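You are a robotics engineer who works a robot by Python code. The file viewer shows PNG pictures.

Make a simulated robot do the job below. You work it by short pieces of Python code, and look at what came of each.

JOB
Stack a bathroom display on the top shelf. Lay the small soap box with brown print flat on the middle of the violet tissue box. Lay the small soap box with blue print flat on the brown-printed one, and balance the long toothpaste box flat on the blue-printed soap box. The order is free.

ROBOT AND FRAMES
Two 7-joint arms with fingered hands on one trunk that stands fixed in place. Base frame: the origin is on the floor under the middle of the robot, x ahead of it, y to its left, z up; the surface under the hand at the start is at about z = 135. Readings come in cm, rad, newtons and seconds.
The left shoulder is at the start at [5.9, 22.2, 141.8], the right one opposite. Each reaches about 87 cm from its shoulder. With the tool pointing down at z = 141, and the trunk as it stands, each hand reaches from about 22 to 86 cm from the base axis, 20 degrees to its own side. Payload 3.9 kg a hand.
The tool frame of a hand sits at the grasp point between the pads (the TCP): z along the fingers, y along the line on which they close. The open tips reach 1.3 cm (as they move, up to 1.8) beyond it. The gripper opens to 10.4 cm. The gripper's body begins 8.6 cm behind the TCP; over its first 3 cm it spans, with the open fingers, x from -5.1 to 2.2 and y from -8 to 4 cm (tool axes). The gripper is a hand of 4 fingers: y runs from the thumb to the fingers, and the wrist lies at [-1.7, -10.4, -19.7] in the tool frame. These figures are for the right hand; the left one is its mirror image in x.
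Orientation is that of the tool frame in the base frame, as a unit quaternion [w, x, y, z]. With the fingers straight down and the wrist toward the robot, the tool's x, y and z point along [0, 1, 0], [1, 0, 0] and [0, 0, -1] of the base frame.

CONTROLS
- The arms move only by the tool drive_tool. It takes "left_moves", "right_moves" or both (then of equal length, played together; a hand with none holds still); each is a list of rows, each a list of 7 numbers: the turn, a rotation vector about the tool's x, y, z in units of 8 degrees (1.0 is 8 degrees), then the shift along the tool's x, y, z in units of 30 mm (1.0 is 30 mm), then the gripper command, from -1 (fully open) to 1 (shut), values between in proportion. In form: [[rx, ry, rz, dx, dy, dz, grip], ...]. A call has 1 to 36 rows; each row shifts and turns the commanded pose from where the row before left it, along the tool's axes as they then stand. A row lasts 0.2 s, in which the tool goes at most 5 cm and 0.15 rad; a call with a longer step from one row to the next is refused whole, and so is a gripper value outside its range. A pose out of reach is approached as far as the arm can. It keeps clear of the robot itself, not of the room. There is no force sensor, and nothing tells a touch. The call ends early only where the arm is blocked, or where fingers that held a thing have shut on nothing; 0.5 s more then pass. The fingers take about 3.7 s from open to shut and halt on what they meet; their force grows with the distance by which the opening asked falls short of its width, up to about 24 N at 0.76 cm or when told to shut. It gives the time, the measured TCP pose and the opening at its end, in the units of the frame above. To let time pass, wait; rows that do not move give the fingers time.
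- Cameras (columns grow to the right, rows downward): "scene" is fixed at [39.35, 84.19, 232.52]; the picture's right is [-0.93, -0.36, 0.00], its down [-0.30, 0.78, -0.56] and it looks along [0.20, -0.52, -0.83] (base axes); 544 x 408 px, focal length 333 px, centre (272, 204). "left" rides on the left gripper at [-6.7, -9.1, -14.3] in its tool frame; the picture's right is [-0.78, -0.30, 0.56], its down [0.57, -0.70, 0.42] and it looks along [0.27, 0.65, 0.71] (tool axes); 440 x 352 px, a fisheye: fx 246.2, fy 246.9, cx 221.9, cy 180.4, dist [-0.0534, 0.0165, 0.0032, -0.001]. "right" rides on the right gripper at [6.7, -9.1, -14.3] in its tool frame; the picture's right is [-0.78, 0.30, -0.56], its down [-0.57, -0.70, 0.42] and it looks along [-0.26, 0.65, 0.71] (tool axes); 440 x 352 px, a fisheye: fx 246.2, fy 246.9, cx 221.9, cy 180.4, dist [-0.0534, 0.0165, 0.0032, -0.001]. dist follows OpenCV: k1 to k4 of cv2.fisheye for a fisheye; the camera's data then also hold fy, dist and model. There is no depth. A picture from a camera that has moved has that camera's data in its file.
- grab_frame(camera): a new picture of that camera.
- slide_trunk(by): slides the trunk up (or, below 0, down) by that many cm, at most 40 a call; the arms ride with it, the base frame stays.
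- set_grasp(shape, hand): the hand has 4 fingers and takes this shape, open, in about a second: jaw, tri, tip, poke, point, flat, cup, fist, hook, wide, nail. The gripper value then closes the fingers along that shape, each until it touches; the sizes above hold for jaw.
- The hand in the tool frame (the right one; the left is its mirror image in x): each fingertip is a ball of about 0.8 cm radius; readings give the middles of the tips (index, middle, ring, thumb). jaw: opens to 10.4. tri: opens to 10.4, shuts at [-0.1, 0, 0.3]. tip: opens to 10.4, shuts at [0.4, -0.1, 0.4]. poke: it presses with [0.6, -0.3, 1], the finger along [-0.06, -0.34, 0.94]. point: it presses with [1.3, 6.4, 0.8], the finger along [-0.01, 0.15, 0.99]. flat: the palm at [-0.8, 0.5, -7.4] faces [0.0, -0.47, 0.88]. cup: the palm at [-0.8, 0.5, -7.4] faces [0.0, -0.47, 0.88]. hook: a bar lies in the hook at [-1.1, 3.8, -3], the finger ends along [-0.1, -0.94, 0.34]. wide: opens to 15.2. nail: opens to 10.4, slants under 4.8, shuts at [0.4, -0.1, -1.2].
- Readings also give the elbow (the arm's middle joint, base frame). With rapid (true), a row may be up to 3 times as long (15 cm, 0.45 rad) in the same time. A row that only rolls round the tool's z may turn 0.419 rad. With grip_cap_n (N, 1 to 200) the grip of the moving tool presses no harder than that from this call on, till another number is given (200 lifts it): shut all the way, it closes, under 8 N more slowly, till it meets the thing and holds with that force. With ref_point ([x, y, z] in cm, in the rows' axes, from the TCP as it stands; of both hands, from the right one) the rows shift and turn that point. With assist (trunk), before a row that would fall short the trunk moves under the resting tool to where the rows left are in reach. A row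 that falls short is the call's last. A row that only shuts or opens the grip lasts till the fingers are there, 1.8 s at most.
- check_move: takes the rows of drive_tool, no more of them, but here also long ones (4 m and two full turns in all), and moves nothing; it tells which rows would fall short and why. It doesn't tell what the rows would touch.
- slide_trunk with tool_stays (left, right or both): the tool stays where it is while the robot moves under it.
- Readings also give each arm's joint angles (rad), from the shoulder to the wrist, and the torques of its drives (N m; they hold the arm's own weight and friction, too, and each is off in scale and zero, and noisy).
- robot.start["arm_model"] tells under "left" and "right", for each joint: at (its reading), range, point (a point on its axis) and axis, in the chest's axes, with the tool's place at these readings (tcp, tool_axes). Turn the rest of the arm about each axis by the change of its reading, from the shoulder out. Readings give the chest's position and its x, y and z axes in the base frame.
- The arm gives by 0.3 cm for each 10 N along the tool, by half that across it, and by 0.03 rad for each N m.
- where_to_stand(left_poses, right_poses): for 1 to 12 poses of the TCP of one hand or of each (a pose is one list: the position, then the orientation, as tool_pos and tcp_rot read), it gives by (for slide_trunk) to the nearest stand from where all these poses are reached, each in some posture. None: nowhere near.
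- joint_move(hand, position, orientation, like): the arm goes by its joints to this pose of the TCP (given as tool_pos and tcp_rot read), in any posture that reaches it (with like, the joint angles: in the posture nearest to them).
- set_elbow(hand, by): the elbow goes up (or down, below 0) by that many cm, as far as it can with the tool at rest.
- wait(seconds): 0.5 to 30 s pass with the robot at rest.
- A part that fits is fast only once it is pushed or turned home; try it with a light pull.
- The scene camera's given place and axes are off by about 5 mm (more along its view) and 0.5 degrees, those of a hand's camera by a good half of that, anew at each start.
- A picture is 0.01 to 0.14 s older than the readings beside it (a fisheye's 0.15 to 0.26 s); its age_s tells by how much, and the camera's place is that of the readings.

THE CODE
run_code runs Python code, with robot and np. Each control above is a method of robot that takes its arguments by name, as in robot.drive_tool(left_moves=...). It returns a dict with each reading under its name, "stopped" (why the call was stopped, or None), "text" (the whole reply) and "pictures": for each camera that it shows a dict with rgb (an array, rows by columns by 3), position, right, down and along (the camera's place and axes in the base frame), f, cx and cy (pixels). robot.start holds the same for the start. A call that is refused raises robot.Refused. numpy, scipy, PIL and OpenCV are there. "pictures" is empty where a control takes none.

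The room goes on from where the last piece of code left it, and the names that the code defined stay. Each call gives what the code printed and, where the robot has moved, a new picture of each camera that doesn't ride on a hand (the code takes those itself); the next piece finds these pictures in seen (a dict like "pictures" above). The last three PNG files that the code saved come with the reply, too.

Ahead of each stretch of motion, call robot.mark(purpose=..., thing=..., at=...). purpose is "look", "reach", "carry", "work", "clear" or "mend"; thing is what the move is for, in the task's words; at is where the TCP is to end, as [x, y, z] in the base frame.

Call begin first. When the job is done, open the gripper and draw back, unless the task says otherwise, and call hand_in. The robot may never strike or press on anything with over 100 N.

Request:
begin()

```text
The code runs in /workdir/runs/start0.
time: 0.0
left_tool_pos: [36.71, 43.55, 157.74]
left_tcp_rot: [0.0, 0.708, 0.706, 0.0]
left_finger_gap: 10.38
left_shape: jaw
left_fingertips: [[-1.21, 5.94, 0.3], [1.01, 6.06, 0.44], [3.47, 6.04, 0.04], [0.01, -5.99, 0.16]]
left_joint angles: [-0.539, 1.728, 1.525, 1.871, 1.861, -1.84, 0.419]
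left_joint torques: [3.03, 9.36, 7.13, -1.17, -1.17, 0.59, 0.12]
left_elbow: [5.78, 50.3, 149.09]
right_tool_pos: [50.4, -4.62, 155.46]
right_tcp_rot: [0.0, 0.708, 0.706, 0.0]
right_finger_gap: 10.38
right_shape: jaw
right_fingertips: [[1.16, 5.96, 0.26], [-1.12, 6.02, 0.39], [-3.44, 5.95, -0.01], [-0.02, -5.97, 0.12]]
right_joint angles: [2.471, 1.152, -1.63, 1.906, 1.871, -1.424, 1.234]
right_joint torques: [10.82, 2.86, 6.79, -6.03, -1.45, 0.28, 0.08]
right_elbow: [21.78, -35.39, 166.54]
trunk travel left (down, up): [-86.8, 7.2]
chest position: [0.05, 0.03, 141.48]
chest axes: [[1.0, -0.0004, -0.0001], [0.0004, 1.0, -0.0001], [0.0001, 0.0001, 1.0]]
at 0 s; pictures: scene
```

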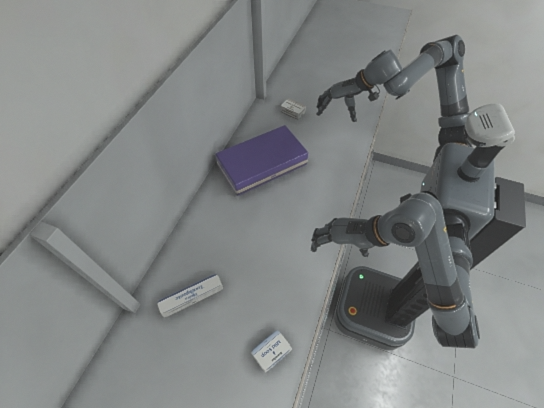

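```python
from PIL import Image
import cv2
print(robot.start.keys())
print(robot.start['arm_model'])
def save(p,name,s=2,crop=None):
    im=Image.fromarray(np.asarray(p['rgb']).astype(np.uint8))
    if crop: im=im.crop(crop)
    im=im.resize((im.width*s,im.height*s),Image.BICUBIC); im.save(name)
P={}
for c in ['scene','left','right']:
    r=robot.grab_frame(camera=c)
    P[c]=r['pictures'][c]
    print({k:v for k,v in P[c].items() if k!='rgb'})
    save(P[c],c+'.png',3 if c=='scene' else 2)
```

```text
dict_keys(['stopped', 'text', 'time', 'left_tool_pos', 'left_tcp_rot', 'left_finger_gap', 'left_shape', 'left_fingertips', 'left_joint angles', 'left_joint torques', 'left_elbow', 'right_tool_pos', 'right_tcp_rot', 'right_finger_gap', 'right_shape', 'right_fingertips', 'right_joint angles', 'right_joint torques', 'right_elbow', 'trunk travel left (down, up)', 'chest position', 'chest axes', 'pictures', 'arm_model'])
{'left': {'at': [-0.53983, 1.7277, 1.52629, 1.87047, 1.85982, -1.83923, 0.41853], 'range': [[-1.15192, 2.96706], [-0.40143, 2.56563], [-2.56563, 2.56563], [0.03491, 2.51327], [-2.86234, 2.86234], [-2.00713, 2.00713], [-3.00197, 3.00197]], 'point': [[6.98, 15.34, 0.01], [5.93, 22.2, 0.29], [5.29, 30.72, 1.81], [5.43, 50.27, 7.84], [11.63, 48.68, 17.16], [26.24, 45.2, 35.86], [29.55, 45.2, 31.47]], 'axis': [[0.0, -0.9553, -0.2956], [0.8578, 0.152, -0.4909], [0.0733, -0.9817, -0.1757], [0.8343, 0.1569, -0.5285], [-0.5437, 0.3929, -0.7417], [-0.3253, -0.9132, -0.2453], [-0.6019, -0.0001, 0.7986]], 'slides': [False, False, False, False, False, False, False], 'tcp': [36.68, 43.52, 16.21], 'tool_axes': [[0.0008, 1.0, 0.0008], [1.0, -0.0008, 0.0001], [0.0001, 0.0008, -1.0]]}, 'right': {'at': [2.47086, 1.15227, -1.62944, 1.90573, 1.87117, -1.42349, 1.23377], 'range': [[-1.15192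, 2.96706], [-0.40143, 2.56563], [-2.56563, 2.56563], [0.03491, 2.51327], [-2.86234, 2.86234], [-2.00713, 2.00713], [-3.00197, 3.00197]], 'point': [[6.98, -15.37, 0.01], [8.26, -21.24, 3.51], [11.81, -26.16, 9.71], [21.62, -35.28, 25.18], [27.09, -25.92, 28.39], [39.84, -6.33, 33.74], [43.15, -6.33, 29.35]], 'axis': [[0.0, -0.9554, 0.2954], [0.7834, -0.1836, -0.5938], [0.4091, -0.5669, 0.715], [-0.7546, 0.2304, 0.6144], [0.3501, 0.9333, 0.08], [0.7534, -0.3314, 0.568], [0.6019, -0.0002, -0.7985]], 'slides': [False, False, False, False, False, False, False], 'tcp': [50.29, -4.65, 14.09], 'tool_axes': [[0.0006, 1.0, 0.0003], [1.0, -0.0006, 0.0001], [0.0001, 0.0003, -1.0]]}}
{'position': array([ 39.35,  84.19, 232.52]), 'right': array([-0.9339, -0.3575,  0.    ]), 'down': array([-0.2968,  0.7753, -0.5575]), 'along': array([ 0.1993, -0.5206, -0.8302]), 'f': 332.6, 'cx': 272.0, 'cy': 204.0, 'age_s': 0.046}
{'position': array([ 27.78,  36.82, 172.03]), 'right': array([-0.2972, -0.775 , -0.5577]), 'down': array([-0.7008,  0.5738, -0.4239]), 'along': array([ 0.6485,  0.2648, -0.7137]), 'f': 246.2, 'cx': 221.9, 'cy': 180.4, 'fy': 246.9, 'dist': array([-0.0534,  0.0165,  0.0032, -0.001 ]), 'model': 'fisheye', 'age_s': 0.179}
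{'position': array([ 41.23,   2.11, 169.98]), 'right': array([ 0.2963, -0.7768,  0.5557]), 'down': array([-0.7017, -0.5717, -0.425 ]), 'along': array([ 0.6479, -0.264 , -0.7146]), 'f': 246.2, 'cx': 221.9, 'cy': 180.4, 'fy': 246.9, 'dist': array([-0.0534,  0.0165,  0.0032, -0.001 ]), 'model': 'fisheye', 'age_s': 0.163}
at 0 s; pictures: scene.png, left.png, right.png
```

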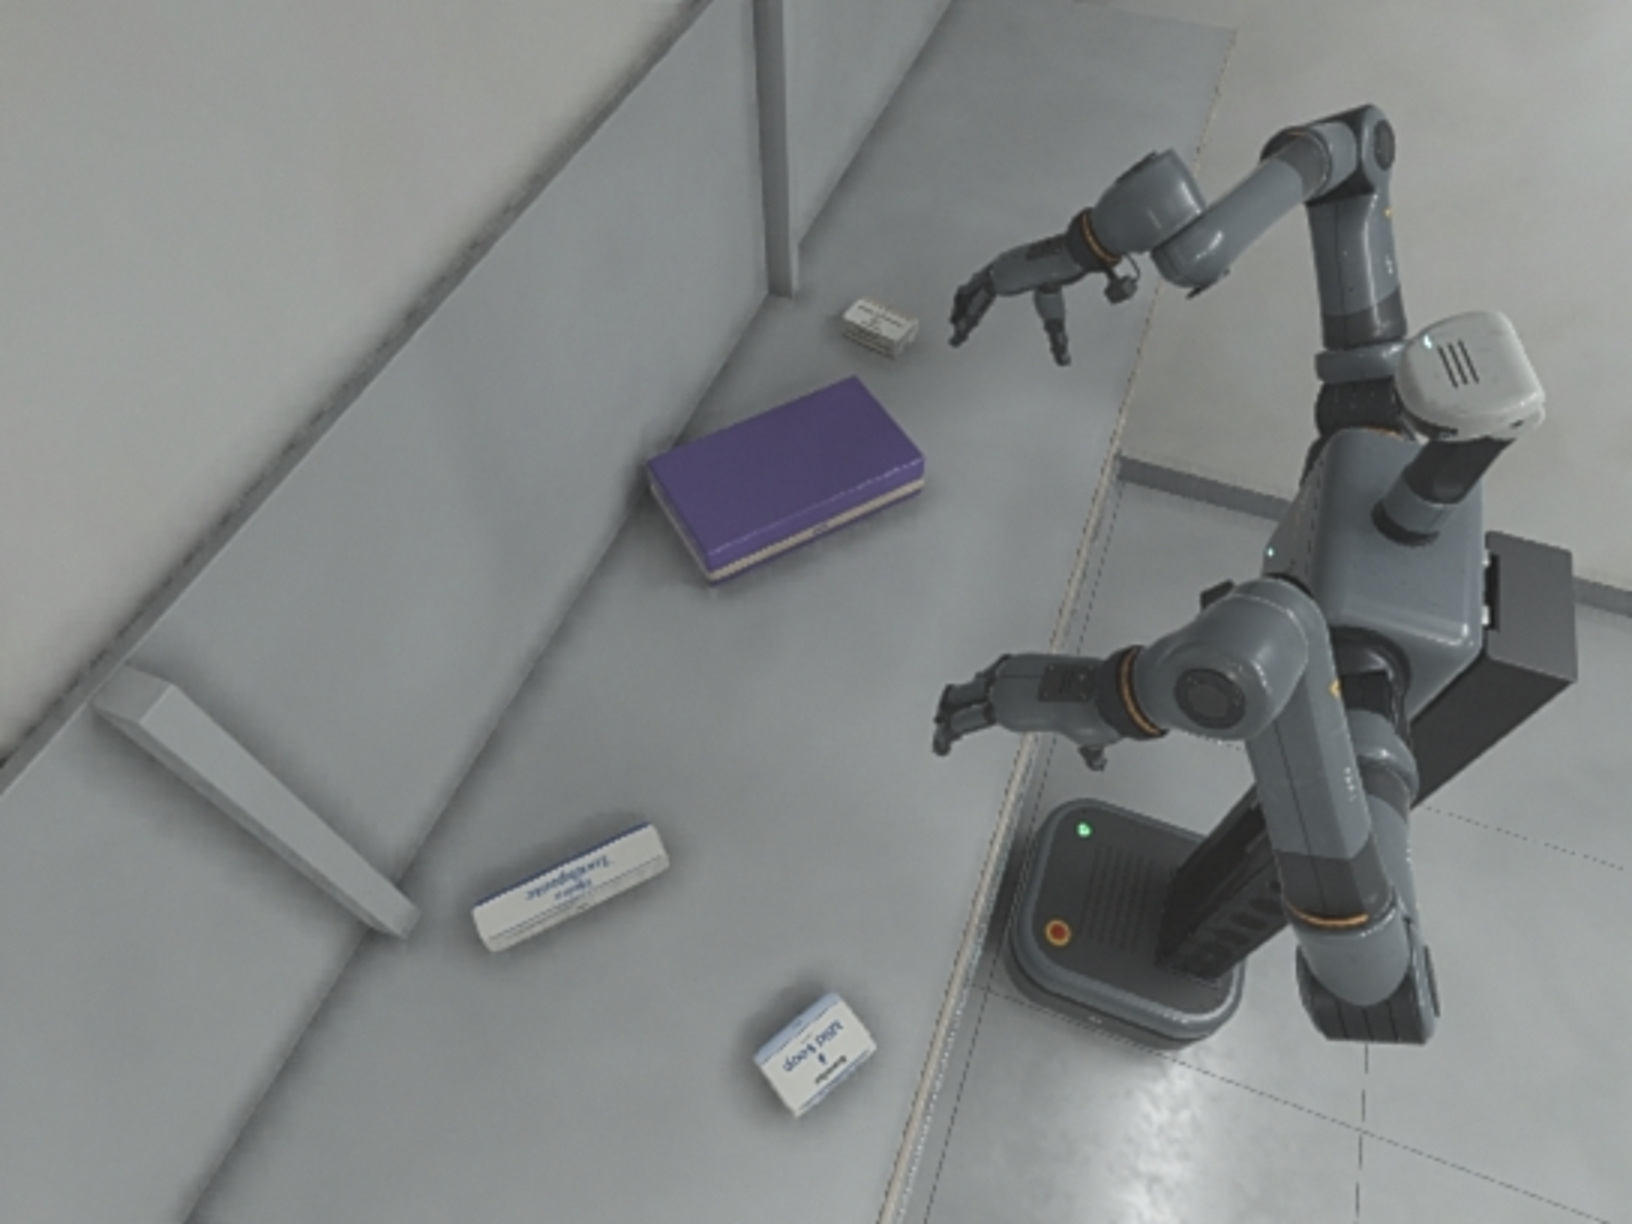

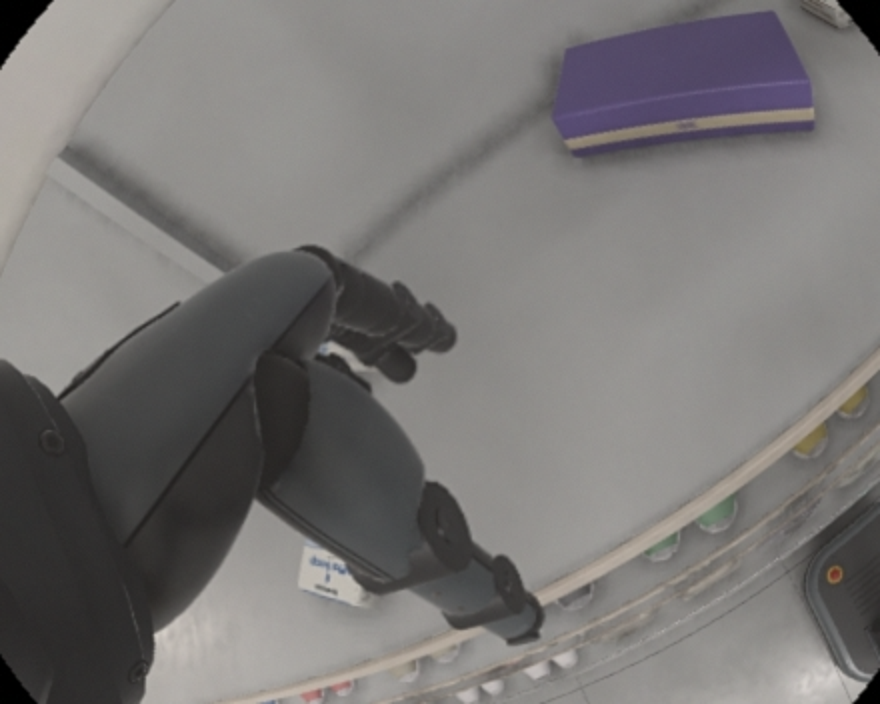

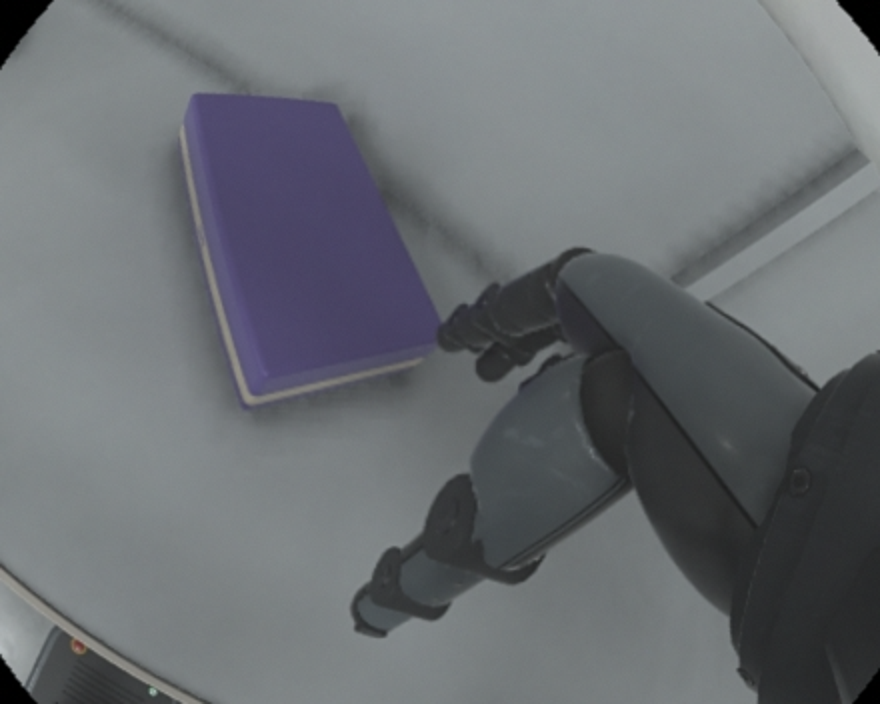

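```python
def avg(c,n=6):
    ps=[robot.grab_frame(camera=c)['pictures'][c] for _ in range(n)]
    p=dict(ps[-1]); p['rgb']=np.mean([q['rgb'] for q in ps],0); return p
from PIL import ImageDraw
def zoom(p,crop,s,pts=None,grid=10,gain=1.0):
    im=Image.fromarray(np.clip(np.asarray(p['rgb'])*gain,0,255).astype(np.uint8)).crop(crop)
    im=im.resize((im.width*s,im.height*s),Image.BICUBIC)
    d=ImageDraw.Draw(im)
    if grid:
        for x in range((crop[0]//grid+1)*grid,crop[2],grid):
            X=(x-crop[0]+.5)*s; d.line([X,0,X,8],fill='yellow'); d.text((X+2,8),str(x),fill='yellow')
        for y in range((crop[1]//grid+1)*grid,crop[3],grid):
            Y=(y-crop[1]+.5)*s; d.line([0,Y,8,Y],fill='yellow'); d.text((10,Y-5),str(y),fill='yellow')
    if pts is not None:
        for q in pts:
            X=(q[0]-crop[0]+.5)*s;Y=(q[1]-crop[1]+.5)*s; d.ellipse([X-2,Y-2,X+2,Y+2],fill='red')
    return im
S0=avg('scene',8);L0=avg('left');R0=avg('right')
zoom(S0,(270,90,320,130),20).save('a.png')
zoom(S0,(240,320,300,380),16).save('b.png')
zoom(S0,(150,265,230,325),14).save('c.png')
```

```text
at 0 s; pictures: a.png, b.png, c.png
```

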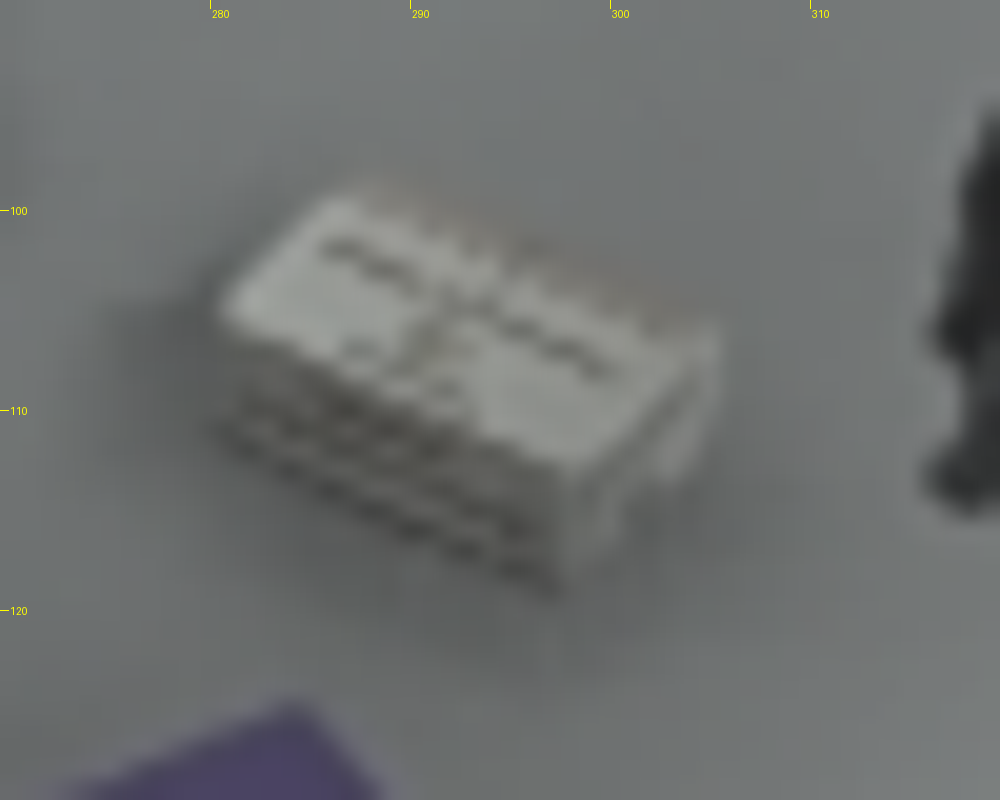

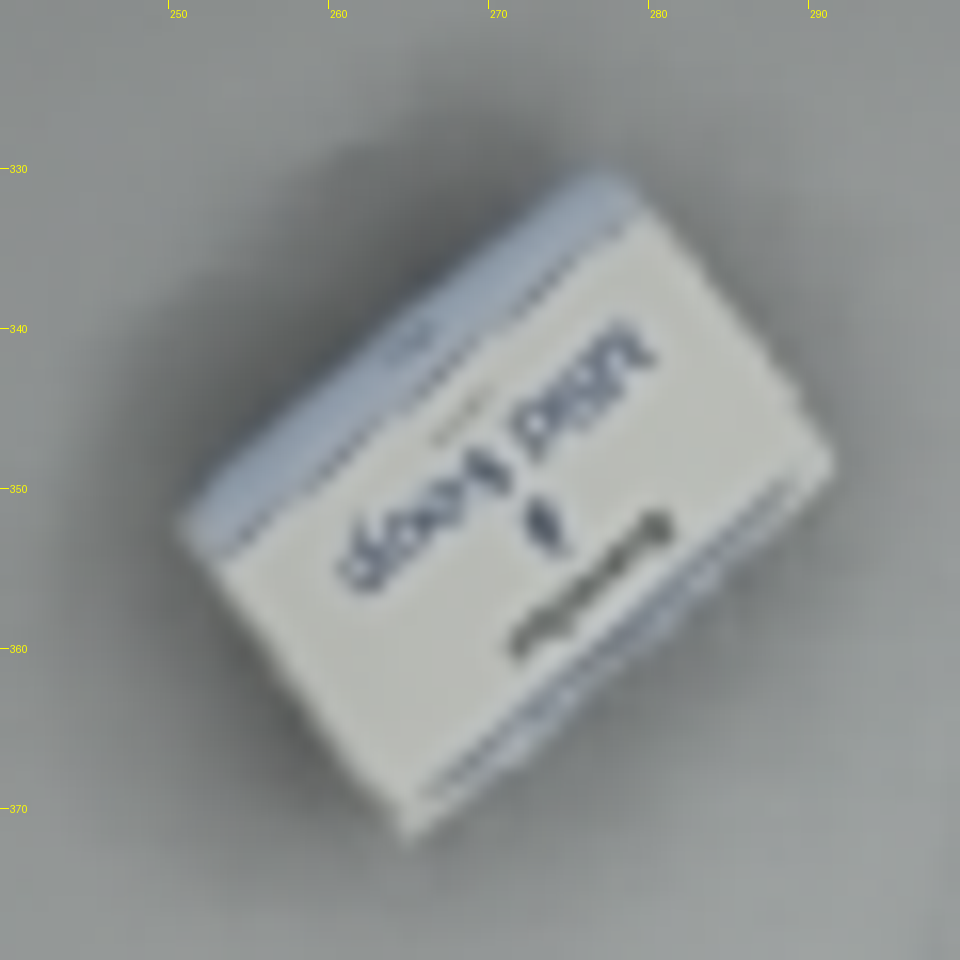

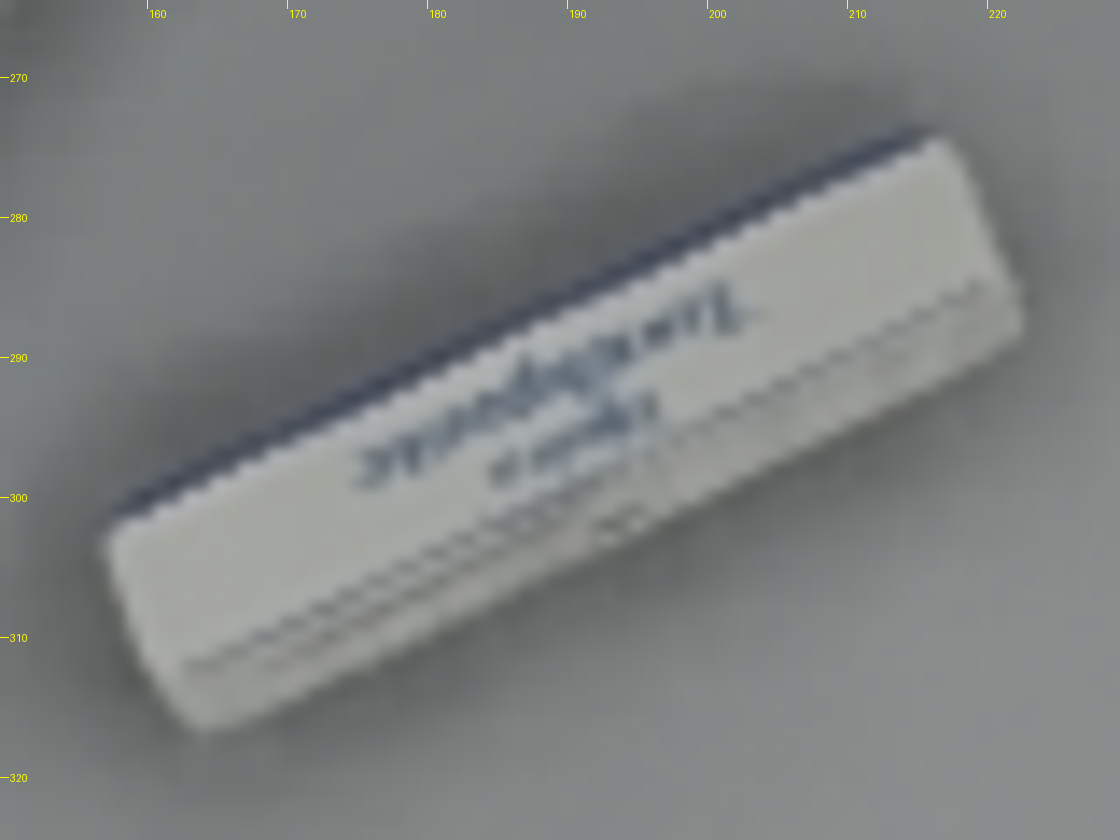

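```python
zoom(S0,(205,115,320,205),10).save('a.png')
zoom(L0,(265,0,440,95),7).save('b.png')
zoom(R0,(80,35,235,215),6).save('c.png')
```

```text
at 0 s; pictures: a.png, b.png, c.png
```

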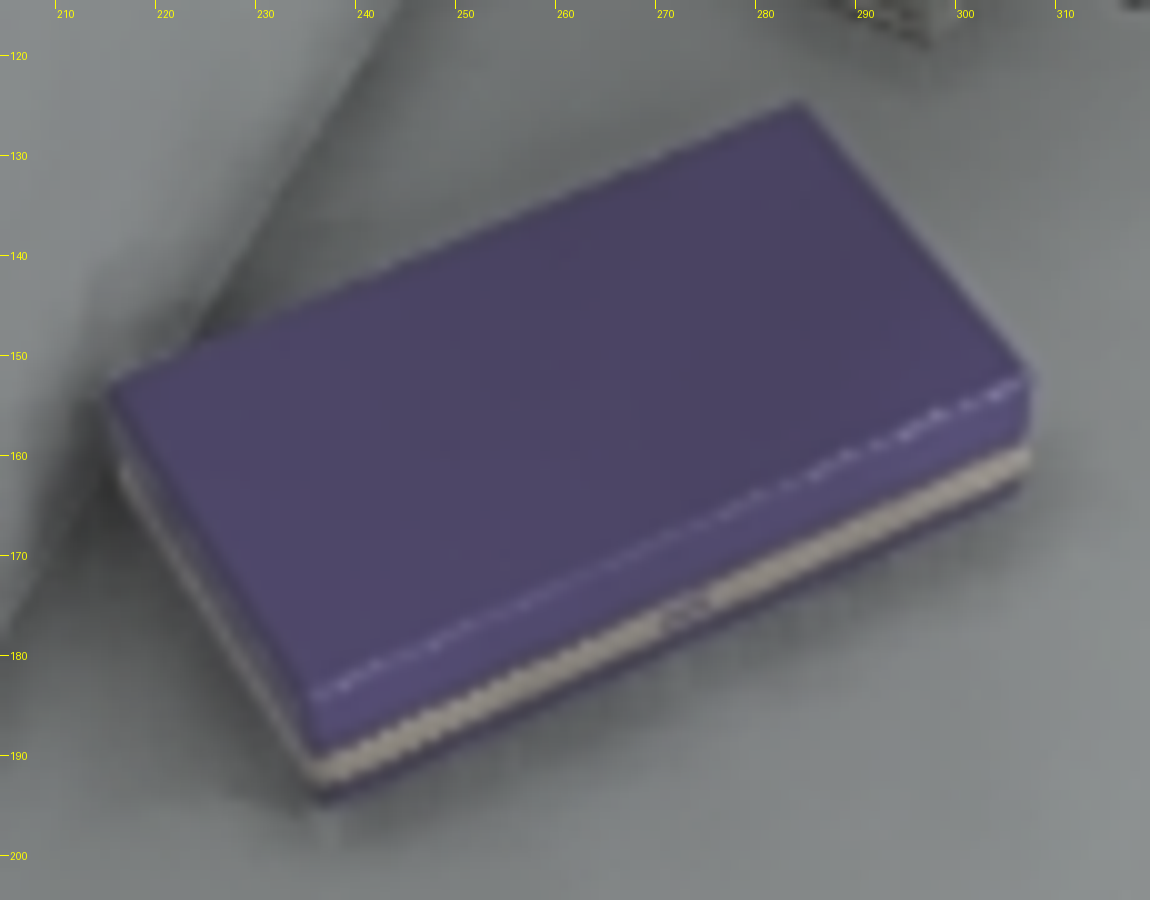

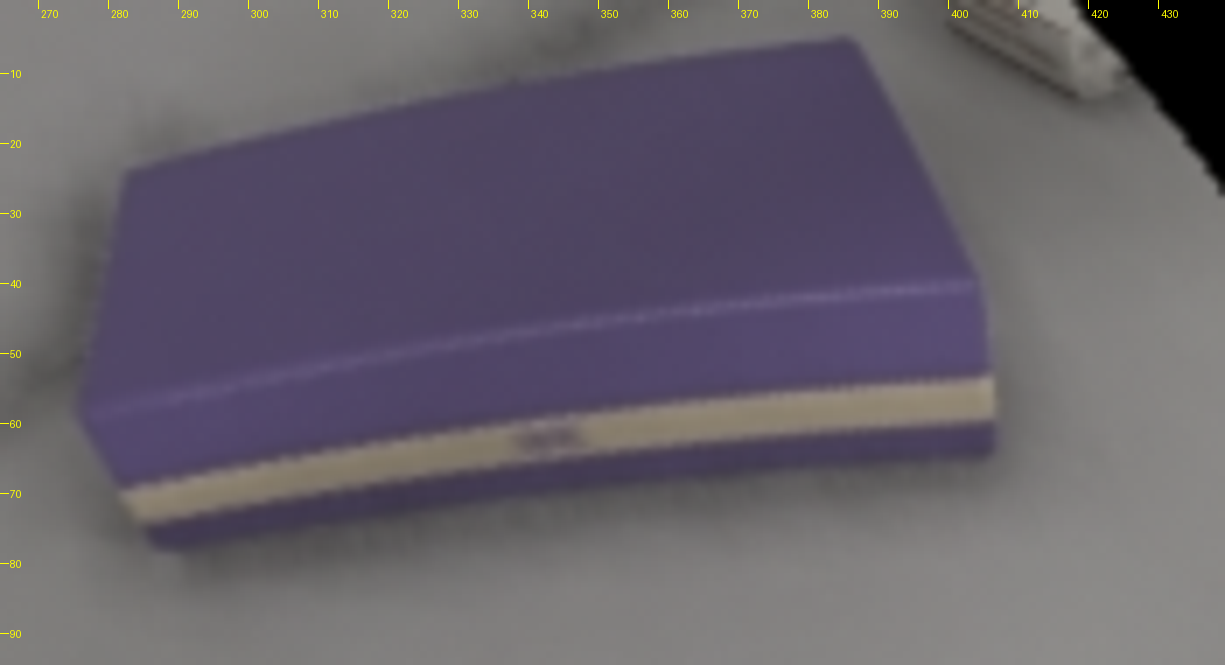

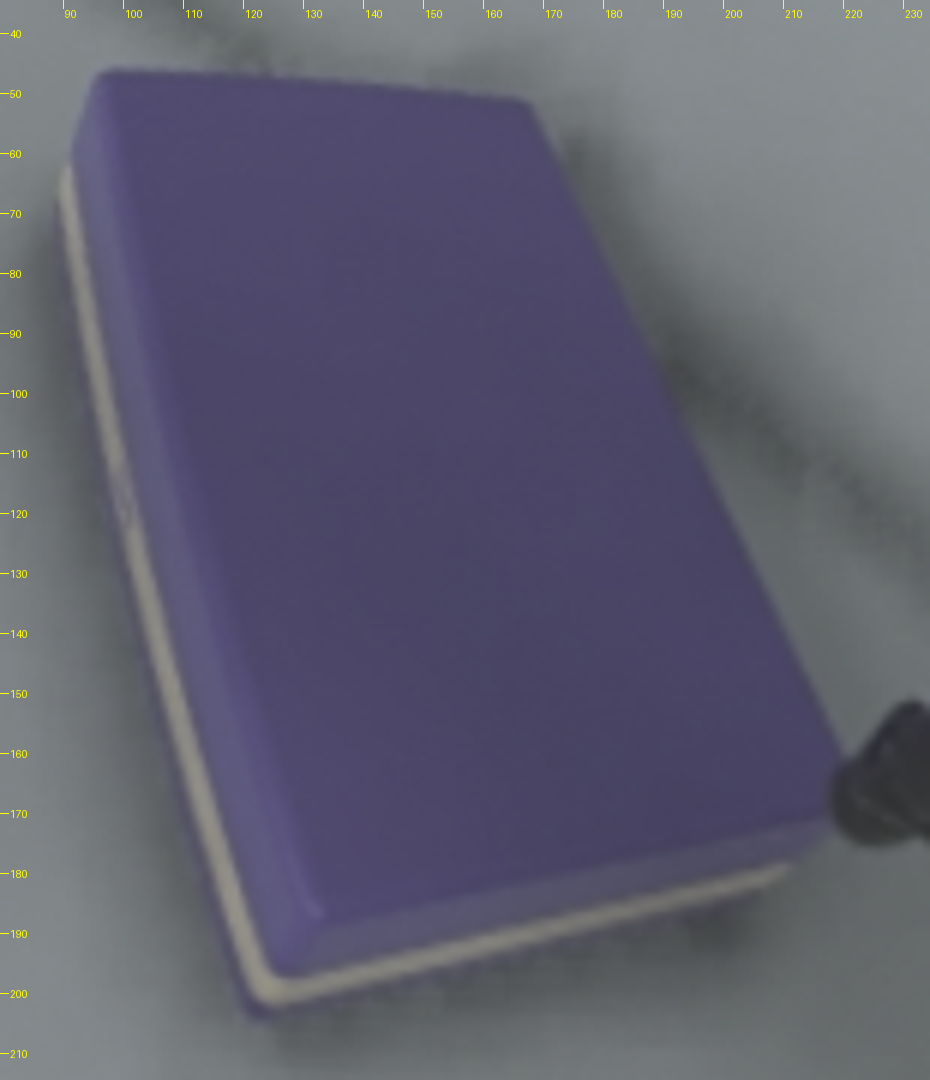

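```python
from scipy.spatial.transform import Rotation as Rot
from scipy.optimize import least_squares
np.set_printoptions(precision=2,suppress=True)
def camR(p):
    M=np.array([p['right'],p['down'],p['along']],float).T
    u,s,vt=np.linalg.svd(M); return u@vt
def ray(p,uv):
    if p.get('model')=='fisheye':
        K=np.array([[p['f'],0,p['cx']],[0,p['fy'],p['cy']],[0,0,1.]])
        q=cv2.fisheye.undistortPoints(np.array([[uv]],float),K,np.array(p['dist'],float))[0,0]
    else: q=[(uv[0]-p['cx'])/p['f'],(uv[1]-p['cy'])/p['f']]
    d=camR(p)@np.array([q[0],q[1],1]); return np.array(p['position'],float),d/np.linalg.norm(d)
def proj(p,X):
    X=np.atleast_2d(X); c=(X-p['position'])@camR(p)
    if p.get('model')=='fisheye':
        r=np.hypot(c[:,0],c[:,1]); th=np.arctan2(r,c[:,2]); k=p['dist']
        td=th*(1+k[0]*th**2+k[1]*th**4+k[2]*th**6+k[3]*th**8)
        return np.c_[p['cx']+p['f']*td*c[:,0]/r,p['cy']+p['fy']*td*c[:,1]/r]
    return np.c_[p['cx']+p['f']*c[:,0]/c[:,2],p['cy']+p['f']*c[:,1]/c[:,2]]
def onz(p,uv,z):
    o,d=ray(p,uv); return o+d*(z-o[2])/d[2]
def tri(obs):
    A=np.zeros((3,3));b=np.zeros(3)
    for p,uv in obs:
        o,d=ray(p,uv);M=np.eye(3)-np.outer(d,d);A+=M;b+=M@o
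    X=np.linalg.solve(A,b)
    return X,[np.round(proj(p,X)[0]-uv,1).tolist() for p,uv in obs]
T={'A':[(S0,(235.3,184.2)),(L0,(276,58.5)),(R0,(96,46))],
'B':[(S0,(215,153)),(L0,(282,24)),(R0,(167.5,51))],
'C':[(S0,(284.5,124)),(L0,(386,4.5)),(R0,(223,169))],
'D':[(S0,(308,152)),(L0,(404.5,40)),(R0,(131,188))],
'Ab':[(S0,(237,195.5)),(L0,(286.5,78.5))],
'Db':[(S0,(307,163.5)),(L0,(406.5,65)),(R0,(121,205))]}
for k,v in T.items(): print(k,*tri(v))
for nm,pts,z in [('brown',[(280.2,105),(287.5,97.5),(305.7,105),(298.3,113.2)],138),('blue',[(250.2,352),(277.3,329.3),(292,348.3),(264.7,372.5)],138),('tooth',[(156.5,301.5),(216.3,272.8),(221.3,284.7),(160.7,314)],138.5)]:
    X=np.array([onz(S0,q,z) for q in pts]); print(nm,X,X.mean(0),[ (np.linalg.norm(X[i]-X[i-1]).round(2),np.degrees(np.arctan2(*(X[i]-X[i-1])[1::-1])).round(1)) for i in range(4)])
```

```text
A [ 75.04  24.85 142.25] [[1.0, 1.3], [-1.2, -0.7], [2.0, -0.0]]
B [ 87.84  14.61 142.24] [[0.8, 1.4], [-1.0, -0.2], [2.3, -0.1]]
C [ 69.21  -8.2  142.28] [[0.8, 2.2], [-1.0, -0.6], [4.4, -0.5]]
D [ 56.28   2.37 142.47] [[1.0, 1.7], [-1.6, -1.8], [3.0, 0.3]]
Ab [ 75.57  24.62 135.29] [[-0.0, 0.9], [0.3, -1.1]]
Db [ 56.21   2.42 136.13] [[0.6, 1.8], [-0.9, -2.4], [1.7, 0.6]]
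brown [[ 77.   -23.99 138.  ]
 [ 75.73 -29.75 138.  ]
 [ 66.82 -27.89 138.  ]
 [ 68.14 -21.84 138.  ]] [ 71.92 -25.86 138.  ] [(np.float64(9.12), np.float64(-13.6)), (np.float64(5.9), np.float64(-102.5)), (np.float64(9.1), np.float64(168.2)), (np.float64(6.19), np.float64(77.7))]
blue [[ 50.61  70.85 138.  ]
 [ 45.95  62.91 138.  ]
 [ 40.62  66.05 138.  ]
 [ 45.25  74.   138.  ]] [ 45.61  68.45 138.  ] [(np.float64(6.22), np.float64(-30.4)), (np.float64(9.21), np.float64(-120.4)), (np.float64(6.19), np.float64(149.5)), (np.float64(9.2), np.float64(59.8))]
tooth [[ 80.66  68.18 138.5 ]
 [ 68.62  54.32 138.5 ]
 [ 65.61  57.12 138.5 ]
 [ 77.68  70.79 138.5 ]] [ 73.14  62.6  138.5 ] [(np.float64(3.96), np.float64(-41.2)), (np.float64(18.36), np.float64(-131.0)), (np.float64(4.1), np.float64(137.1)), (np.float64(18.24), np.float64(48.6))]
at 0 s; pictures: none, as the robot has not moved
```

```python
def q2R(q): return Rot.from_quat([q[1],q[2],q[3],q[0]])
def R2q(R): q=R.as_quat(); return [float(q[3]),float(q[0]),float(q[1]),float(q[2])]
def ori(a,ty=0,tx=0):
    a=np.radians(a); M=np.array([[-np.sin(a),np.cos(a),0],[np.cos(a),np.sin(a),0],[0,0,-1]]).T
    return Rot.from_matrix(M)*Rot.from_euler('x',tx,degrees=True)*Rot.from_euler('y',ty,degrees=True)
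def pose(p,R): return [float(v) for v in p]+R2q(R)
def wts(h,ps):
    try:
        r=robot.where_to_stand(**{h+'_poses':[pose(*p) for p in ps]}); return r['text']
    except robot.Refused as e: return 'ref '+str(e)
print('wall',onz(S0,(213,171),135.3),onz(S0,(140,279),135.3),'posts',onz(S0,(134,313),135.3),onz(S0,(140,304),135.3),onz(S0,(264,99),135.3),'front',onz(S0,(339,245),135.3))
for t in (0,10,15,20,25):
    print('brown a=-102',t,wts('right',[((71.9,-25.9,137.5),ori(-102,t))]),'|',wts('right',[((72.1,8.4,144.6),ori(-39.6,t)),((72.1,8.4,149),ori(-39.6,t))]))
    print('brown a=78',t,wts('right',[((71.9,-25.9,137.5),ori(78,-t))]),'|',wts('right',[((72.1,8.4,144.6),ori(50.4,-t)),((72.1,8.4,149),ori(50.4,-t))]))
for t in (0,10):
    print('blue',t,wts('left',[((45.6,68.5,137.5),ori(-30,t)),((45.6,68.5,144),ori(-30,t))]),'|',wts('left',[((72.1,8.4,148),ori(-39.6,t)),((72.1,8.4,152),ori(-39.6,t))]))
for t in (30,40,45,50,55):
    print('tooth',t,wts('left',[((73.1,62.6,137.7),ori(-41,t))]),'|',wts('left',[((72.1,8.4,151),ori(-39.6,t))]))
```

```text
wall [ 88.84  17.17 135.3 ] [ 90.51  63.45 135.3 ] posts [ 86.34  72.84 135.3 ] [ 86.19  70.   135.3 ] [ 86.23 -28.28 135.3 ] front [ 36.6   30.43 135.3 ]
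brown a=-102 0 by: None | by: None
brown a=78 0 by: None | by: None
brown a=-102 10 by: None | by: None
brown a=78 10 by: None | by: None
brown a=-102 15 by: 0.0 | by: None
brown a=78 15 by: 0.0 | by: None
brown a=-102 20 by: 0.0 | by: None
brown a=78 20 by: 0.0 | by: None
brown a=-102 25 by: 0.0 | by: 0.0
brown a=78 25 by: 0.0 | by: None
blue 0 by: None | by: None
blue 10 by: None | by: None
tooth 30 by: None | by: 0.0
tooth 40 by: None | by: 0.0
tooth 45 by: None | by: 0.0
tooth 50 by: None | by: 0.0
tooth 55 by: None | by: 0.0
at 0 s; pictures: scene
```

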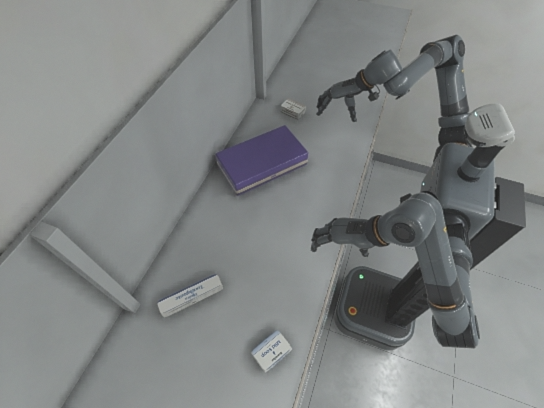

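```python
AM=robot.start['arm_model']
def fk(h,q,cz=141.48,pts=False):
    m=AM[h];R=np.eye(3);t=np.zeros(3);out=[]
    for i in range(7):
        a=np.array(m['axis'][i]);a=a/np.linalg.norm(a);p=np.array(m['point'][i])
        out.append(R@p+t+[0.05,0.03,cz])
        Ri=cv2.Rodrigues(a*(q[i]-m['at'][i]))[0]
        t=R@(p-Ri@p)+t;R=R@Ri
    P=R@np.array(m['tcp'])+t+[0.05,0.03,cz]; RR=R@np.array(m['tool_axes']).T
    return (P,RR,np.array(out)) if pts else (P,RR)
def ik(h,p,R,cz,q0=None,n=1,mar=0.03):
    m=AM[h];rg=np.array(m['range']);best=None;Rm=R.as_matrix()
    for k in range(n):
        qi=np.array(q0 if q0 is not None else m['at']) if k==0 else np.random.uniform(rg[:,0]+.1,rg[:,1]-.1)
        qi=np.clip(qi,rg[:,0]+mar+1e-3,rg[:,1]-mar-1e-3)
        def f(q):
            P,RR=fk(h,q,cz); return np.r_[P-p,100*Rot.from_matrix(RR@Rm.T).as_rotvec(),0.02*(q-qi)]
        s=least_squares(f,qi,bounds=(rg[:,0]+mar,rg[:,1]-mar),max_nfev=60)
        e=np.linalg.norm(s.fun[:6])
        if best is None or e<best[0]-1e-2: best=(e,s.x)
        if e<0.02:break
    return best
for h in AM:
    m=AM[h]
    for i in range(6):
        p1,p2,a1,a2=[np.array(v) for v in (m['point'][i],m['point'][i+1],m['axis'][i],m['axis'][i+1])]
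        s=np.linalg.lstsq(np.c_[a1,-a2],p2-p1,rcond=None)[0]; print(h,i,p1+s[0]*a1,p2+s[1]*a2)
for cz in (141.5,148.5):
  print(cz)
  for nm,h,p,a,ts in [('brown','right',(71.9,-25.9,137.5),-102,(0,10,15)),('brownP','right',(72.1,8.4,144.6),-39.6,(10,15,20,25)),('blue','left',(45.6,68.5,137.5),-30,(0,10,20)),('blueP','left',(72.1,8.4,148),-39.6,(0,10,20)),('tooth','left',(73.1,62.6,137.7),-41,(40,50,60,70))]:
    for t in ts: 
        e,q=ik(h,np.array(p),ori(a,t),cz,n=2);print(nm,t,round(e,2),q)
```

```text
left 0 [ 6.98 21.68  1.97] [ 5.93 22.2   0.29]
left 1 [ 5.93 22.2   0.29] [ 5.93 22.2   0.29]
left 2 [ 3.81 50.59  5.37] [ 5.43 50.27  7.84]
left 3 [ 5.43 50.27  7.84] [ 5.7  52.97  9.07]
left 4 [24.23 39.57 34.35] [24.24 39.57 34.35]
left 5 [26.24 45.2  35.86] [26.24 45.2  35.86]
right 0 [  6.98 -21.72   1.97] [  8.26 -21.24   3.51]
right 1 [  8.26 -21.24   3.51] [  8.26 -21.24   3.51]
right 2 [ 20.09 -37.64  24.19] [ 21.62 -35.28  25.18]
right 3 [ 21.62 -35.28  25.18] [ 23.27 -36.1   27.52]
right 4 [35.2  -4.29 30.24] [35.2  -4.29 30.24]
right 5 [39.84 -6.33 33.74] [39.84 -6.33 33.74]
141.5
brown 0 0.69 [ 1.82  0.37 -1.81  0.36  1.56 -1.93  1.97]
brown 10 0.0 [ 1.83  0.67 -1.67  0.93  1.44 -1.89  2.33]
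brown 15 0.0 [ 1.83  0.75 -1.67  1.09  1.4  -1.85  2.45]
brownP 10 0.0 [ 2.1   0.04 -1.74  0.46  1.66 -1.48  1.54]
brownP 15 0.0 [ 2.12  0.25 -1.72  0.83  1.61 -1.39  1.76]
brownP 20 0.0 [ 2.12  0.36 -1.72  1.01  1.57 -1.32  1.9 ]
brownP 25 0.0 [ 2.16  0.44 -1.79  1.16  1.57 -1.2   2.02]
blue 0 0.0 [ 0.63  1.55  0.06  0.86  1.73 -1.74 -0.94]
blue 10 0.0 [ 0.05  1.66  0.4   1.13  1.88 -1.49 -0.94]
blue 20 0.0 [-0.52  1.66  0.85  1.35  1.88 -1.26 -0.94]
blueP 0 0.0 [ 1.59  0.55 -0.56  0.98  1.22 -1.57 -0.03]
blueP 10 0.0 [ 2.4  -0.05  2.48  1.14  1.46  1.21  1.92]
blueP 20 12.37 [-1.12  2.54  1.57  1.7   1.64 -1.05  0.18]
tooth 40 0.0 [ 1.21  0.95  0.02  0.62  0.88 -1.21 -1.38]
tooth 50 0.0 [ 1.22  1.43 -1.04  1.06  1.65 -0.68 -1.11]
tooth 60 0.37 [-1.12  2.54  0.32  1.01  1.04  0.27  0.28]
tooth 70 0.0 [-1.07  2.53  0.45  1.14  2.16  0.14 -1.01]
148.5
brown 0 0.0 [ 1.73  0.45 -1.76  0.58  1.54 -1.86  2.13]
brown 10 0.0 [ 1.61  0.68 -1.45  1.03  1.22 -1.91  2.41]
brown 15 0.0 [ 1.55  0.74 -1.37  1.15  1.11 -1.91  2.49]
brownP 10 0.0 [ 2.    0.21 -1.69  0.84  1.5  -1.42  1.78]
brownP 15 0.0 [ 2.07  0.3  -1.8   1.02  1.57 -1.29  1.92]
brownP 20 0.0 [ 2.02  0.4  -1.73  1.16  1.44 -1.26  2.04]
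brownP 25 0.0 [ 2.02  0.46 -1.74  1.28  1.37 -1.19  2.16]
blue 0 0.0 [ 0.3   1.57  0.11  0.97  1.9  -1.55 -0.98]
blue 10 0.0 [-0.07  1.5   0.49  1.24  1.77 -1.42 -0.94]
blue 20 0.0 [-0.38  1.48  0.7   1.45  1.73 -1.22 -0.94]
blueP 0 0.0 [ 2.1   0.78 -2.26  0.91 -0.32  0.92  2.57]
blueP 10 11.75 [-1.12  2.54  1.46  1.69  1.8  -0.92  0.17]
blueP 20 11.45 [-1.12  2.54  1.44  1.77  1.58 -0.92  0.25]
tooth 40 0.92 [1.29 0.97 1.45 0.06 2.83 0.99 1.18]
tooth 50 0.0 [ 1.05  0.55  0.77  0.93  0.24 -1.19 -1.7 ]
tooth 60 0.0 [ 0.68  1.18 -0.22  0.83 -1.63  0.61  1.44]
tooth 70 0.0 [ 0.68  1.42 -0.8   1.27  0.59 -0.2  -0.35]
at 0 s; pictures: none, as the robot has not moved
```

```python
from scipy.spatial.transform import Slerp
from scipy.interpolate import PchipInterpolator
CMD={h:(np.array(robot.start[h+'_tool_pos']),q2R(robot.start[h+'_tcp_rot'])) for h in ('left','right')}
GR={'left':-1.,'right':-1.}
LAST=robot.start
def torows(cur,poses,grips):
    p,R=cur;rows=[]
    for (p2,R2),g in zip(poses,grips):
        p2=np.array(p2,float)
        rows.append([float(v) for v in np.r_[np.degrees((R.inv()*R2).as_rotvec())/8,R.inv().apply(p2-p)/3,g]]);p,R=p2,R2
    return rows
def chk(h,poses,cur=None):
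    try: return robot.check_move(**{h+'_moves':torows(cur or CMD[h],poses,[GR[h]]*len(poses))})['text']
    except robot.Refused as e: return 'ref '+str(e)
for t in (0,12,20):
    print('brown',t,chk('right',[((71.9,-25.9,147),ori(-102,t)),((71.9,-25.9,137.5),ori(-102,t)),((71.9,-25.9,147),ori(-102,t)),((72.1,8.4,148),ori(-39.6,t)),((72.1,8.4,144.6),ori(-39.6,t))]))
    print('brown78',t,chk('right',[((71.9,-25.9,147),ori(78,-t)),((71.9,-25.9,137.5),ori(78,-t)),((71.9,-25.9,147),ori(78,-t)),((72.1,8.4,148),ori(50.4,-t)),((72.1,8.4,144.6),ori(50.4,-t))]))
for t in (0,10,20):
    print('blue',t,chk('left',[((45.6,68.5,147),ori(-30,t)),((45.6,68.5,137.5),ori(-30,t)),((45.6,68.5,147),ori(-30,t)),((72.1,8.4,152),ori(-39.6,t)),((72.1,8.4,148),ori(-39.6,t))]))
for t in (30,40,50,60):
    print('tooth',t,chk('left',[((70,60,146),ori(-41,t)),((73.1,62.6,137.7),ori(-41,t)),((72,60,147),ori(-41,t)),((72.1,8.4,155),ori(-39.6,t)),((72.1,8.4,151),ori(-39.6,t))]))
```

```text
brown 0 right hand would fall short: row 1, 2, 3, 4, 5 (row 1: joint 6 at its end (1 is at the shoulder); short by 3.2 cm and 0.175 rad; no clear posture reaches the last pose from here; it does with the tool turned by [0.401, -0.332, 0.0] rad about the base axes; with assist the robot looks for a place from which the rows are in reach)
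right fingertips at the last pose, as now bent (base frame): [[77.3, 5.6, 144.4], [75.9, 3.8, 144.3], [74.3, 2.0, 144.7], [67.3, 12.3, 144.6]]
brown78 0 right hand would fall short: row 1, 2, 3, 4, 5 (row 1: the arm is stretched; short by 3.5 cm and 0.157 rad; the last pose is in reach with the trunk moved by 5.0 cm; with assist the robot looks for a place from which the rows are in reach)
right fingertips at the last pose, as now bent (base frame): [[74.8, 13.8, 144.4], [76.6, 12.4, 144.3], [78.4, 10.8, 144.7], [68.2, 3.8, 144.6]]
brown 12 right hand would fall short: row 4 (row 4: the arm would meet the robot's body; short by 1.8 cm and 0.052 rad; another posture of the arm reaches the last pose; with assist the robot looks for a place from which the rows are in reach)
right fingertips at the last pose, as now bent (base frame): [[77.3, 5.6, 144.7], [76.0, 3.9, 144.1], [74.4, 2.0, 144.0], [67.4, 12.3, 144.6]]
brown78 12 every row is in reach
right fingertips at the last pose, as now bent (base frame): [[74.9, 13.7, 144.2], [76.7, 12.3, 144.6], [78.4, 10.8, 145.4], [68.2, 3.8, 144.6]]
brown 20 every row is in reach
right fingertips at the last pose, as now bent (base frame): [[77.3, 5.6, 144.9], [76.0, 3.9, 144.0], [74.4, 2.1, 143.5], [67.4, 12.3, 144.6]]
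brown78 20 every row is in reach
right fingertips at the last pose, as now bent (base frame): [[74.9, 13.6, 144.0], [76.7, 12.3, 144.7], [78.3, 10.9, 145.9], [68.2, 3.8, 144.6]]
blue 0 left hand would fall short: row 1, 3 (row 1: the arm is stretched; short by 0.6 cm and 0.017 rad; another posture of the arm reaches the last pose; with assist the robot looks for a place from which the rows are in reach)
left fingertips at the last pose, as now bent (base frame): [[75.9, 3.8, 147.6], [77.5, 5.5, 147.5], [79.0, 7.4, 147.9], [67.5, 12.3, 147.8]]
blue 10 left hand would fall short: row 4, 5 (row 4: joint 2 at its end (1 is at the shoulder); short by 18.2 cm and 0.052 rad; another posture of the arm reaches the last pose; with assist the robot looks for a place from which the rows are in reach)
left fingertips at the last pose, as now bent (base frame): [[76.0, 3.9, 147.4], [77.5, 5.6, 147.7], [79.0, 7.3, 148.5], [67.5, 12.3, 147.8]]
blue 20 every row is in reach
left fingertips at the last pose, as now bent (base frame): [[76.1, 3.9, 147.3], [77.5, 5.6, 147.9], [78.9, 7.2, 149.1], [67.6, 12.3, 147.9]]
tooth 30 left hand would fall short: row 1, 2, 3, 4, 5 (row 1: joint 1, 2 at its end (1 is at the shoulder); short by 5.4 cm and 0.122 rad; another posture of the arm reaches the last pose; with assist the robot looks for a place from which the rows are in reach)
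left fingertips at the last pose, as now bent (base frame): [[76.1, 4.0, 150.1], [77.5, 5.5, 151.2], [78.7, 7.0, 152.7], [67.6, 12.3, 150.9]]
tooth 40 left hand would fall short: row 1, 2, 3, 4, 5 (row 1: joint 1, 2 at its end (1 is at the shoulder); short by 1.3 cm and 0.035 rad; another posture of the arm reaches the last pose; with assist the robot looks for a place from which the rows are in reach)
left fingertips at the last pose, as now bent (base frame): [[76.2, 4.2, 149.9], [77.5, 5.5, 151.3], [78.5, 6.7, 153.2], [67.6, 12.3, 150.9]]
tooth 50 left hand would fall short: row 2, 3, 4, 5 (row 2: joint 1, 2 at its end (1 is at the shoulder); short by 3.6 cm and 0.0 rad; another posture of the arm reaches the last pose; with assist the robot looks for a place from which the rows are in reach)
left fingertips at the last pose, as now bent (base frame): [[76.4, 4.3, 149.8], [77.4, 5.4, 151.5], [78.2, 6.4, 153.6], [67.6, 12.3, 150.9]]
tooth 60 left hand would fall short: row 2, 4, 5 (row 2: joint 1, 2, 5 at its end (1 is at the shoulder); short by 0.6 cm and 0.0 rad; another posture of the arm reaches the last pose; with assist the robot looks for a place from which the rows are in reach)
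left fingertips at the last pose, as now bent (base frame): [[76.5, 4.5, 149.8], [77.4, 5.3, 151.7], [77.9, 6.0, 154.0], [67.6, 12.3, 150.9]]
at 0 s; pictures: scene
```

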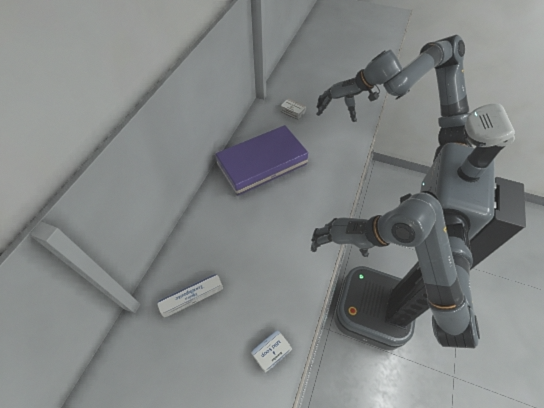

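```python
from scipy.ndimage import gaussian_filter1d
def plan(cur,wps,v=3.5,w=0.12,blend=2.0,ramp=3):
    ps=np.array([cur[0]]+[np.array(x[0],float) for x in wps]);Rs=Rot.concatenate([cur[1]]+[x[1] for x in wps])
    L=np.maximum(np.linalg.norm(np.diff(ps,axis=0),axis=1)/v,(Rs[:-1].inv()*Rs[1:]).magnitude()/w)+1e-6
    s=np.r_[0,np.cumsum(L)];N=600;u=np.linspace(0,s[-1],N)
    Pd=np.c_[[np.interp(u,s,ps[:,i]) for i in range(3)]].T
    Q=Slerp(s,Rs)(u).as_quat()
    for i in range(1,N):
        if Q[i]@Q[i-1]<0:Q[i]*=-1
    X=np.c_[Pd,Q]
    if len(wps)>1:
        E=np.r_[2*X[0]-X[:0:-1],X,2*X[-1]-X[-2::-1]]
        X=gaussian_filter1d(E,min(blend/v/s[-1]*N,N/4.5),axis=0)[N-1:2*N-1]
    n=2
    while True:
        sp=np.array([min(1,(i+.6)/ramp,(n-i-.4)/ramp) for i in range(n)])
        if sp.sum()>=s[-1]:break
        n+=1
    t=np.cumsum(sp)/sp.sum()*s[-1]
    Y=np.c_[[np.interp(t,u,X[:,i]) for i in range(7)]].T
    return [(y[:3],Rot.from_quat(y[3:])) for y in Y]
def show(r,h):
    print('t',r['time'],'stopped',r['stopped'],'chest',r['chest position'])
    for k in ('tool_pos','tcp_rot','finger_gap','fingertips','joint angles','joint torques','elbow'): print(' ',k,r[h+'_'+k])
    print('  tips world',(q2R(r[h+'_tcp_rot']).apply(r[h+'_fingertips'])+r[h+'_tool_pos']).round(2).tolist())
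    print('  err',np.array(r[h+'_tool_pos'])-CMD[h][0],np.degrees((q2R(r[h+'_tcp_rot'])*CMD[h][1].inv()).as_rotvec()))
def sync(r):
    global LAST
    LAST=r
    for h in CMD: CMD[h]=(np.array(r[h+'_tool_pos']),q2R(r[h+'_tcp_rot']))
def go(h,wps,g=None,kw={},**k):
    global LAST
    ps=plan(CMD[h],wps,**k);n=len(ps)
    gs=[GR[h] if g is None else g]*n
    r=robot.drive_tool(**{h+'_moves':torows(CMD[h],ps,gs)},**kw);LAST=r
    CMD[h]=ps[-1];GR[h]=gs[-1];show(r,h)
    if r['stopped']: print(r['text']);sync(r)
    return r
robot.mark(purpose='reach',thing='small soap box with brown print',at=[71.9,-25.9,138])
r=robot.slide_trunk(by=6.5);sync(r);print(r['text'])
for t in (12,15,18):
    pl=plan(CMD['right'],[((69,-23,151),ori(-95,t)),((71.9,-25.9,144),ori(-102,t))])
    print(t,len(pl),chk('right',pl+[((71.9,-25.9,137.5),ori(-102,t)),((71.9,-25.9,147),ori(-102,t)),((72.1,8.4,148),ori(-39.6,t)),((72.1,8.4,144.6),ori(-39.6,t))]))
```

```text
time: 1.4
left_tool_pos: [36.83, 43.6, 164.01]
left_tcp_rot: [0.0, 0.708, 0.706, 0.0]
left_finger_gap: 10.38
left_shape: jaw
left_fingertips: [[-1.21, 5.94, 0.3], [1.01, 6.06, 0.44], [3.47, 6.04, 0.04], [0.01, -5.99, 0.16]]
left_joint angles: [-0.545, 1.728, 1.529, 1.871, 1.861, -1.838, 0.419]
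left_joint torques: [3.43, 9.89, 7.47, -1.28, -1.02, 0.5, 0.03]
left_elbow: [5.39, 50.26, 155.85]
right_tool_pos: [50.25, -4.55, 162.12]
right_tcp_rot: [0.0, 0.708, 0.706, 0.0]
right_finger_gap: 10.38
right_shape: jaw
right_fingertips: [[1.16, 5.96, 0.26], [-1.12, 6.02, 0.39], [-3.51, 5.98, -0.04], [-0.02, -5.97, 0.12]]
right_joint angles: [2.47, 1.152, -1.63, 1.906, 1.871, -1.424, 1.234]
right_joint torques: [11.0, 1.67, 6.95, -5.94, -1.37, 0.26, 0.05]
right_elbow: [21.51, -35.05, 173.48]
trunk travel left (down, up): [-93.3, 0.7]
chest position: [-0.06, 0.0, 148.0]
chest axes: [[1.0, 0.0001, 0.0], [-0.0001, 1.0, -0.0001], [0.0, 0.0001, 1.0]]
12 19 every row is in reach
right fingertips at the last pose, as now bent (base frame): [[77.5, 5.6, 144.5], [76.1, 3.8, 144.0], [74.6, 1.9, 143.8], [67.5, 12.2, 144.5]]
15 20 every row is in reach
right fingertips at the last pose, as now bent (base frame): [[77.5, 5.6, 144.6], [76.1, 3.8, 143.9], [74.6, 1.9, 143.7], [67.5, 12.2, 144.5]]
18 20 every row is in reach
right fingertips at the last pose, as now bent (base frame): [[77.5, 5.6, 144.7], [76.2, 3.8, 143.9], [74.6, 2.0, 143.5], [67.5, 12.2, 144.5]]
at 1 s; pictures: scene
```

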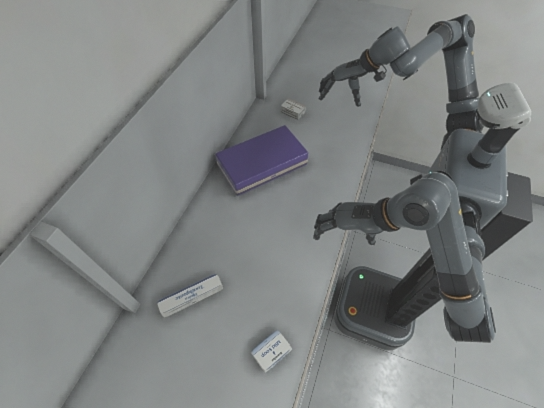

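```python
L1=avg('left');R1=avg('right')
robot.mark(purpose='reach',thing='small soap box with brown print',at=[71.9,-25.9,144])
r=go('right',[((69,-23,151),ori(-95,13)),((71.9,-25.9,144),ori(-102,13))],g=-0.7)
R2=avg('right');S2=avg('scene')
save(R1,'a.png');save(L1,'b.png');save(R2,'c.png',3)
```

```text
t 5.7 stopped None chest [-0.02, 0.01, 147.97]
  tool_pos [71.95, -25.83, 143.97]
  tcp_rot [0.012, 0.989, -0.101, 0.111]
  finger_gap 8.91
  fingertips [[1.18, 5.21, 0.38], [-1.05, 5.17, 0.39], [-3.44, 5.15, 0.05], [0.01, -5.28, 0.3]]
  joint angles [2.009, 0.663, -2.03, 1.019, 1.717, -1.705, 2.395]
  joint torques [19.99, 5.95, 4.6, -5.58, -1.6, -0.16, 0.11]
  elbow [34.66, -25.74, 163.47]
  tips world [[72.11, -31.18, 143.87], [69.99, -30.7, 143.36], [67.63, -30.2, 143.16], [73.09, -20.67, 143.67]]
  err [ 0.05  0.07 -0.03] [-0.04  0.2   0.33]
at 6 s; pictures: scene, a.png, b.png, c.png
```

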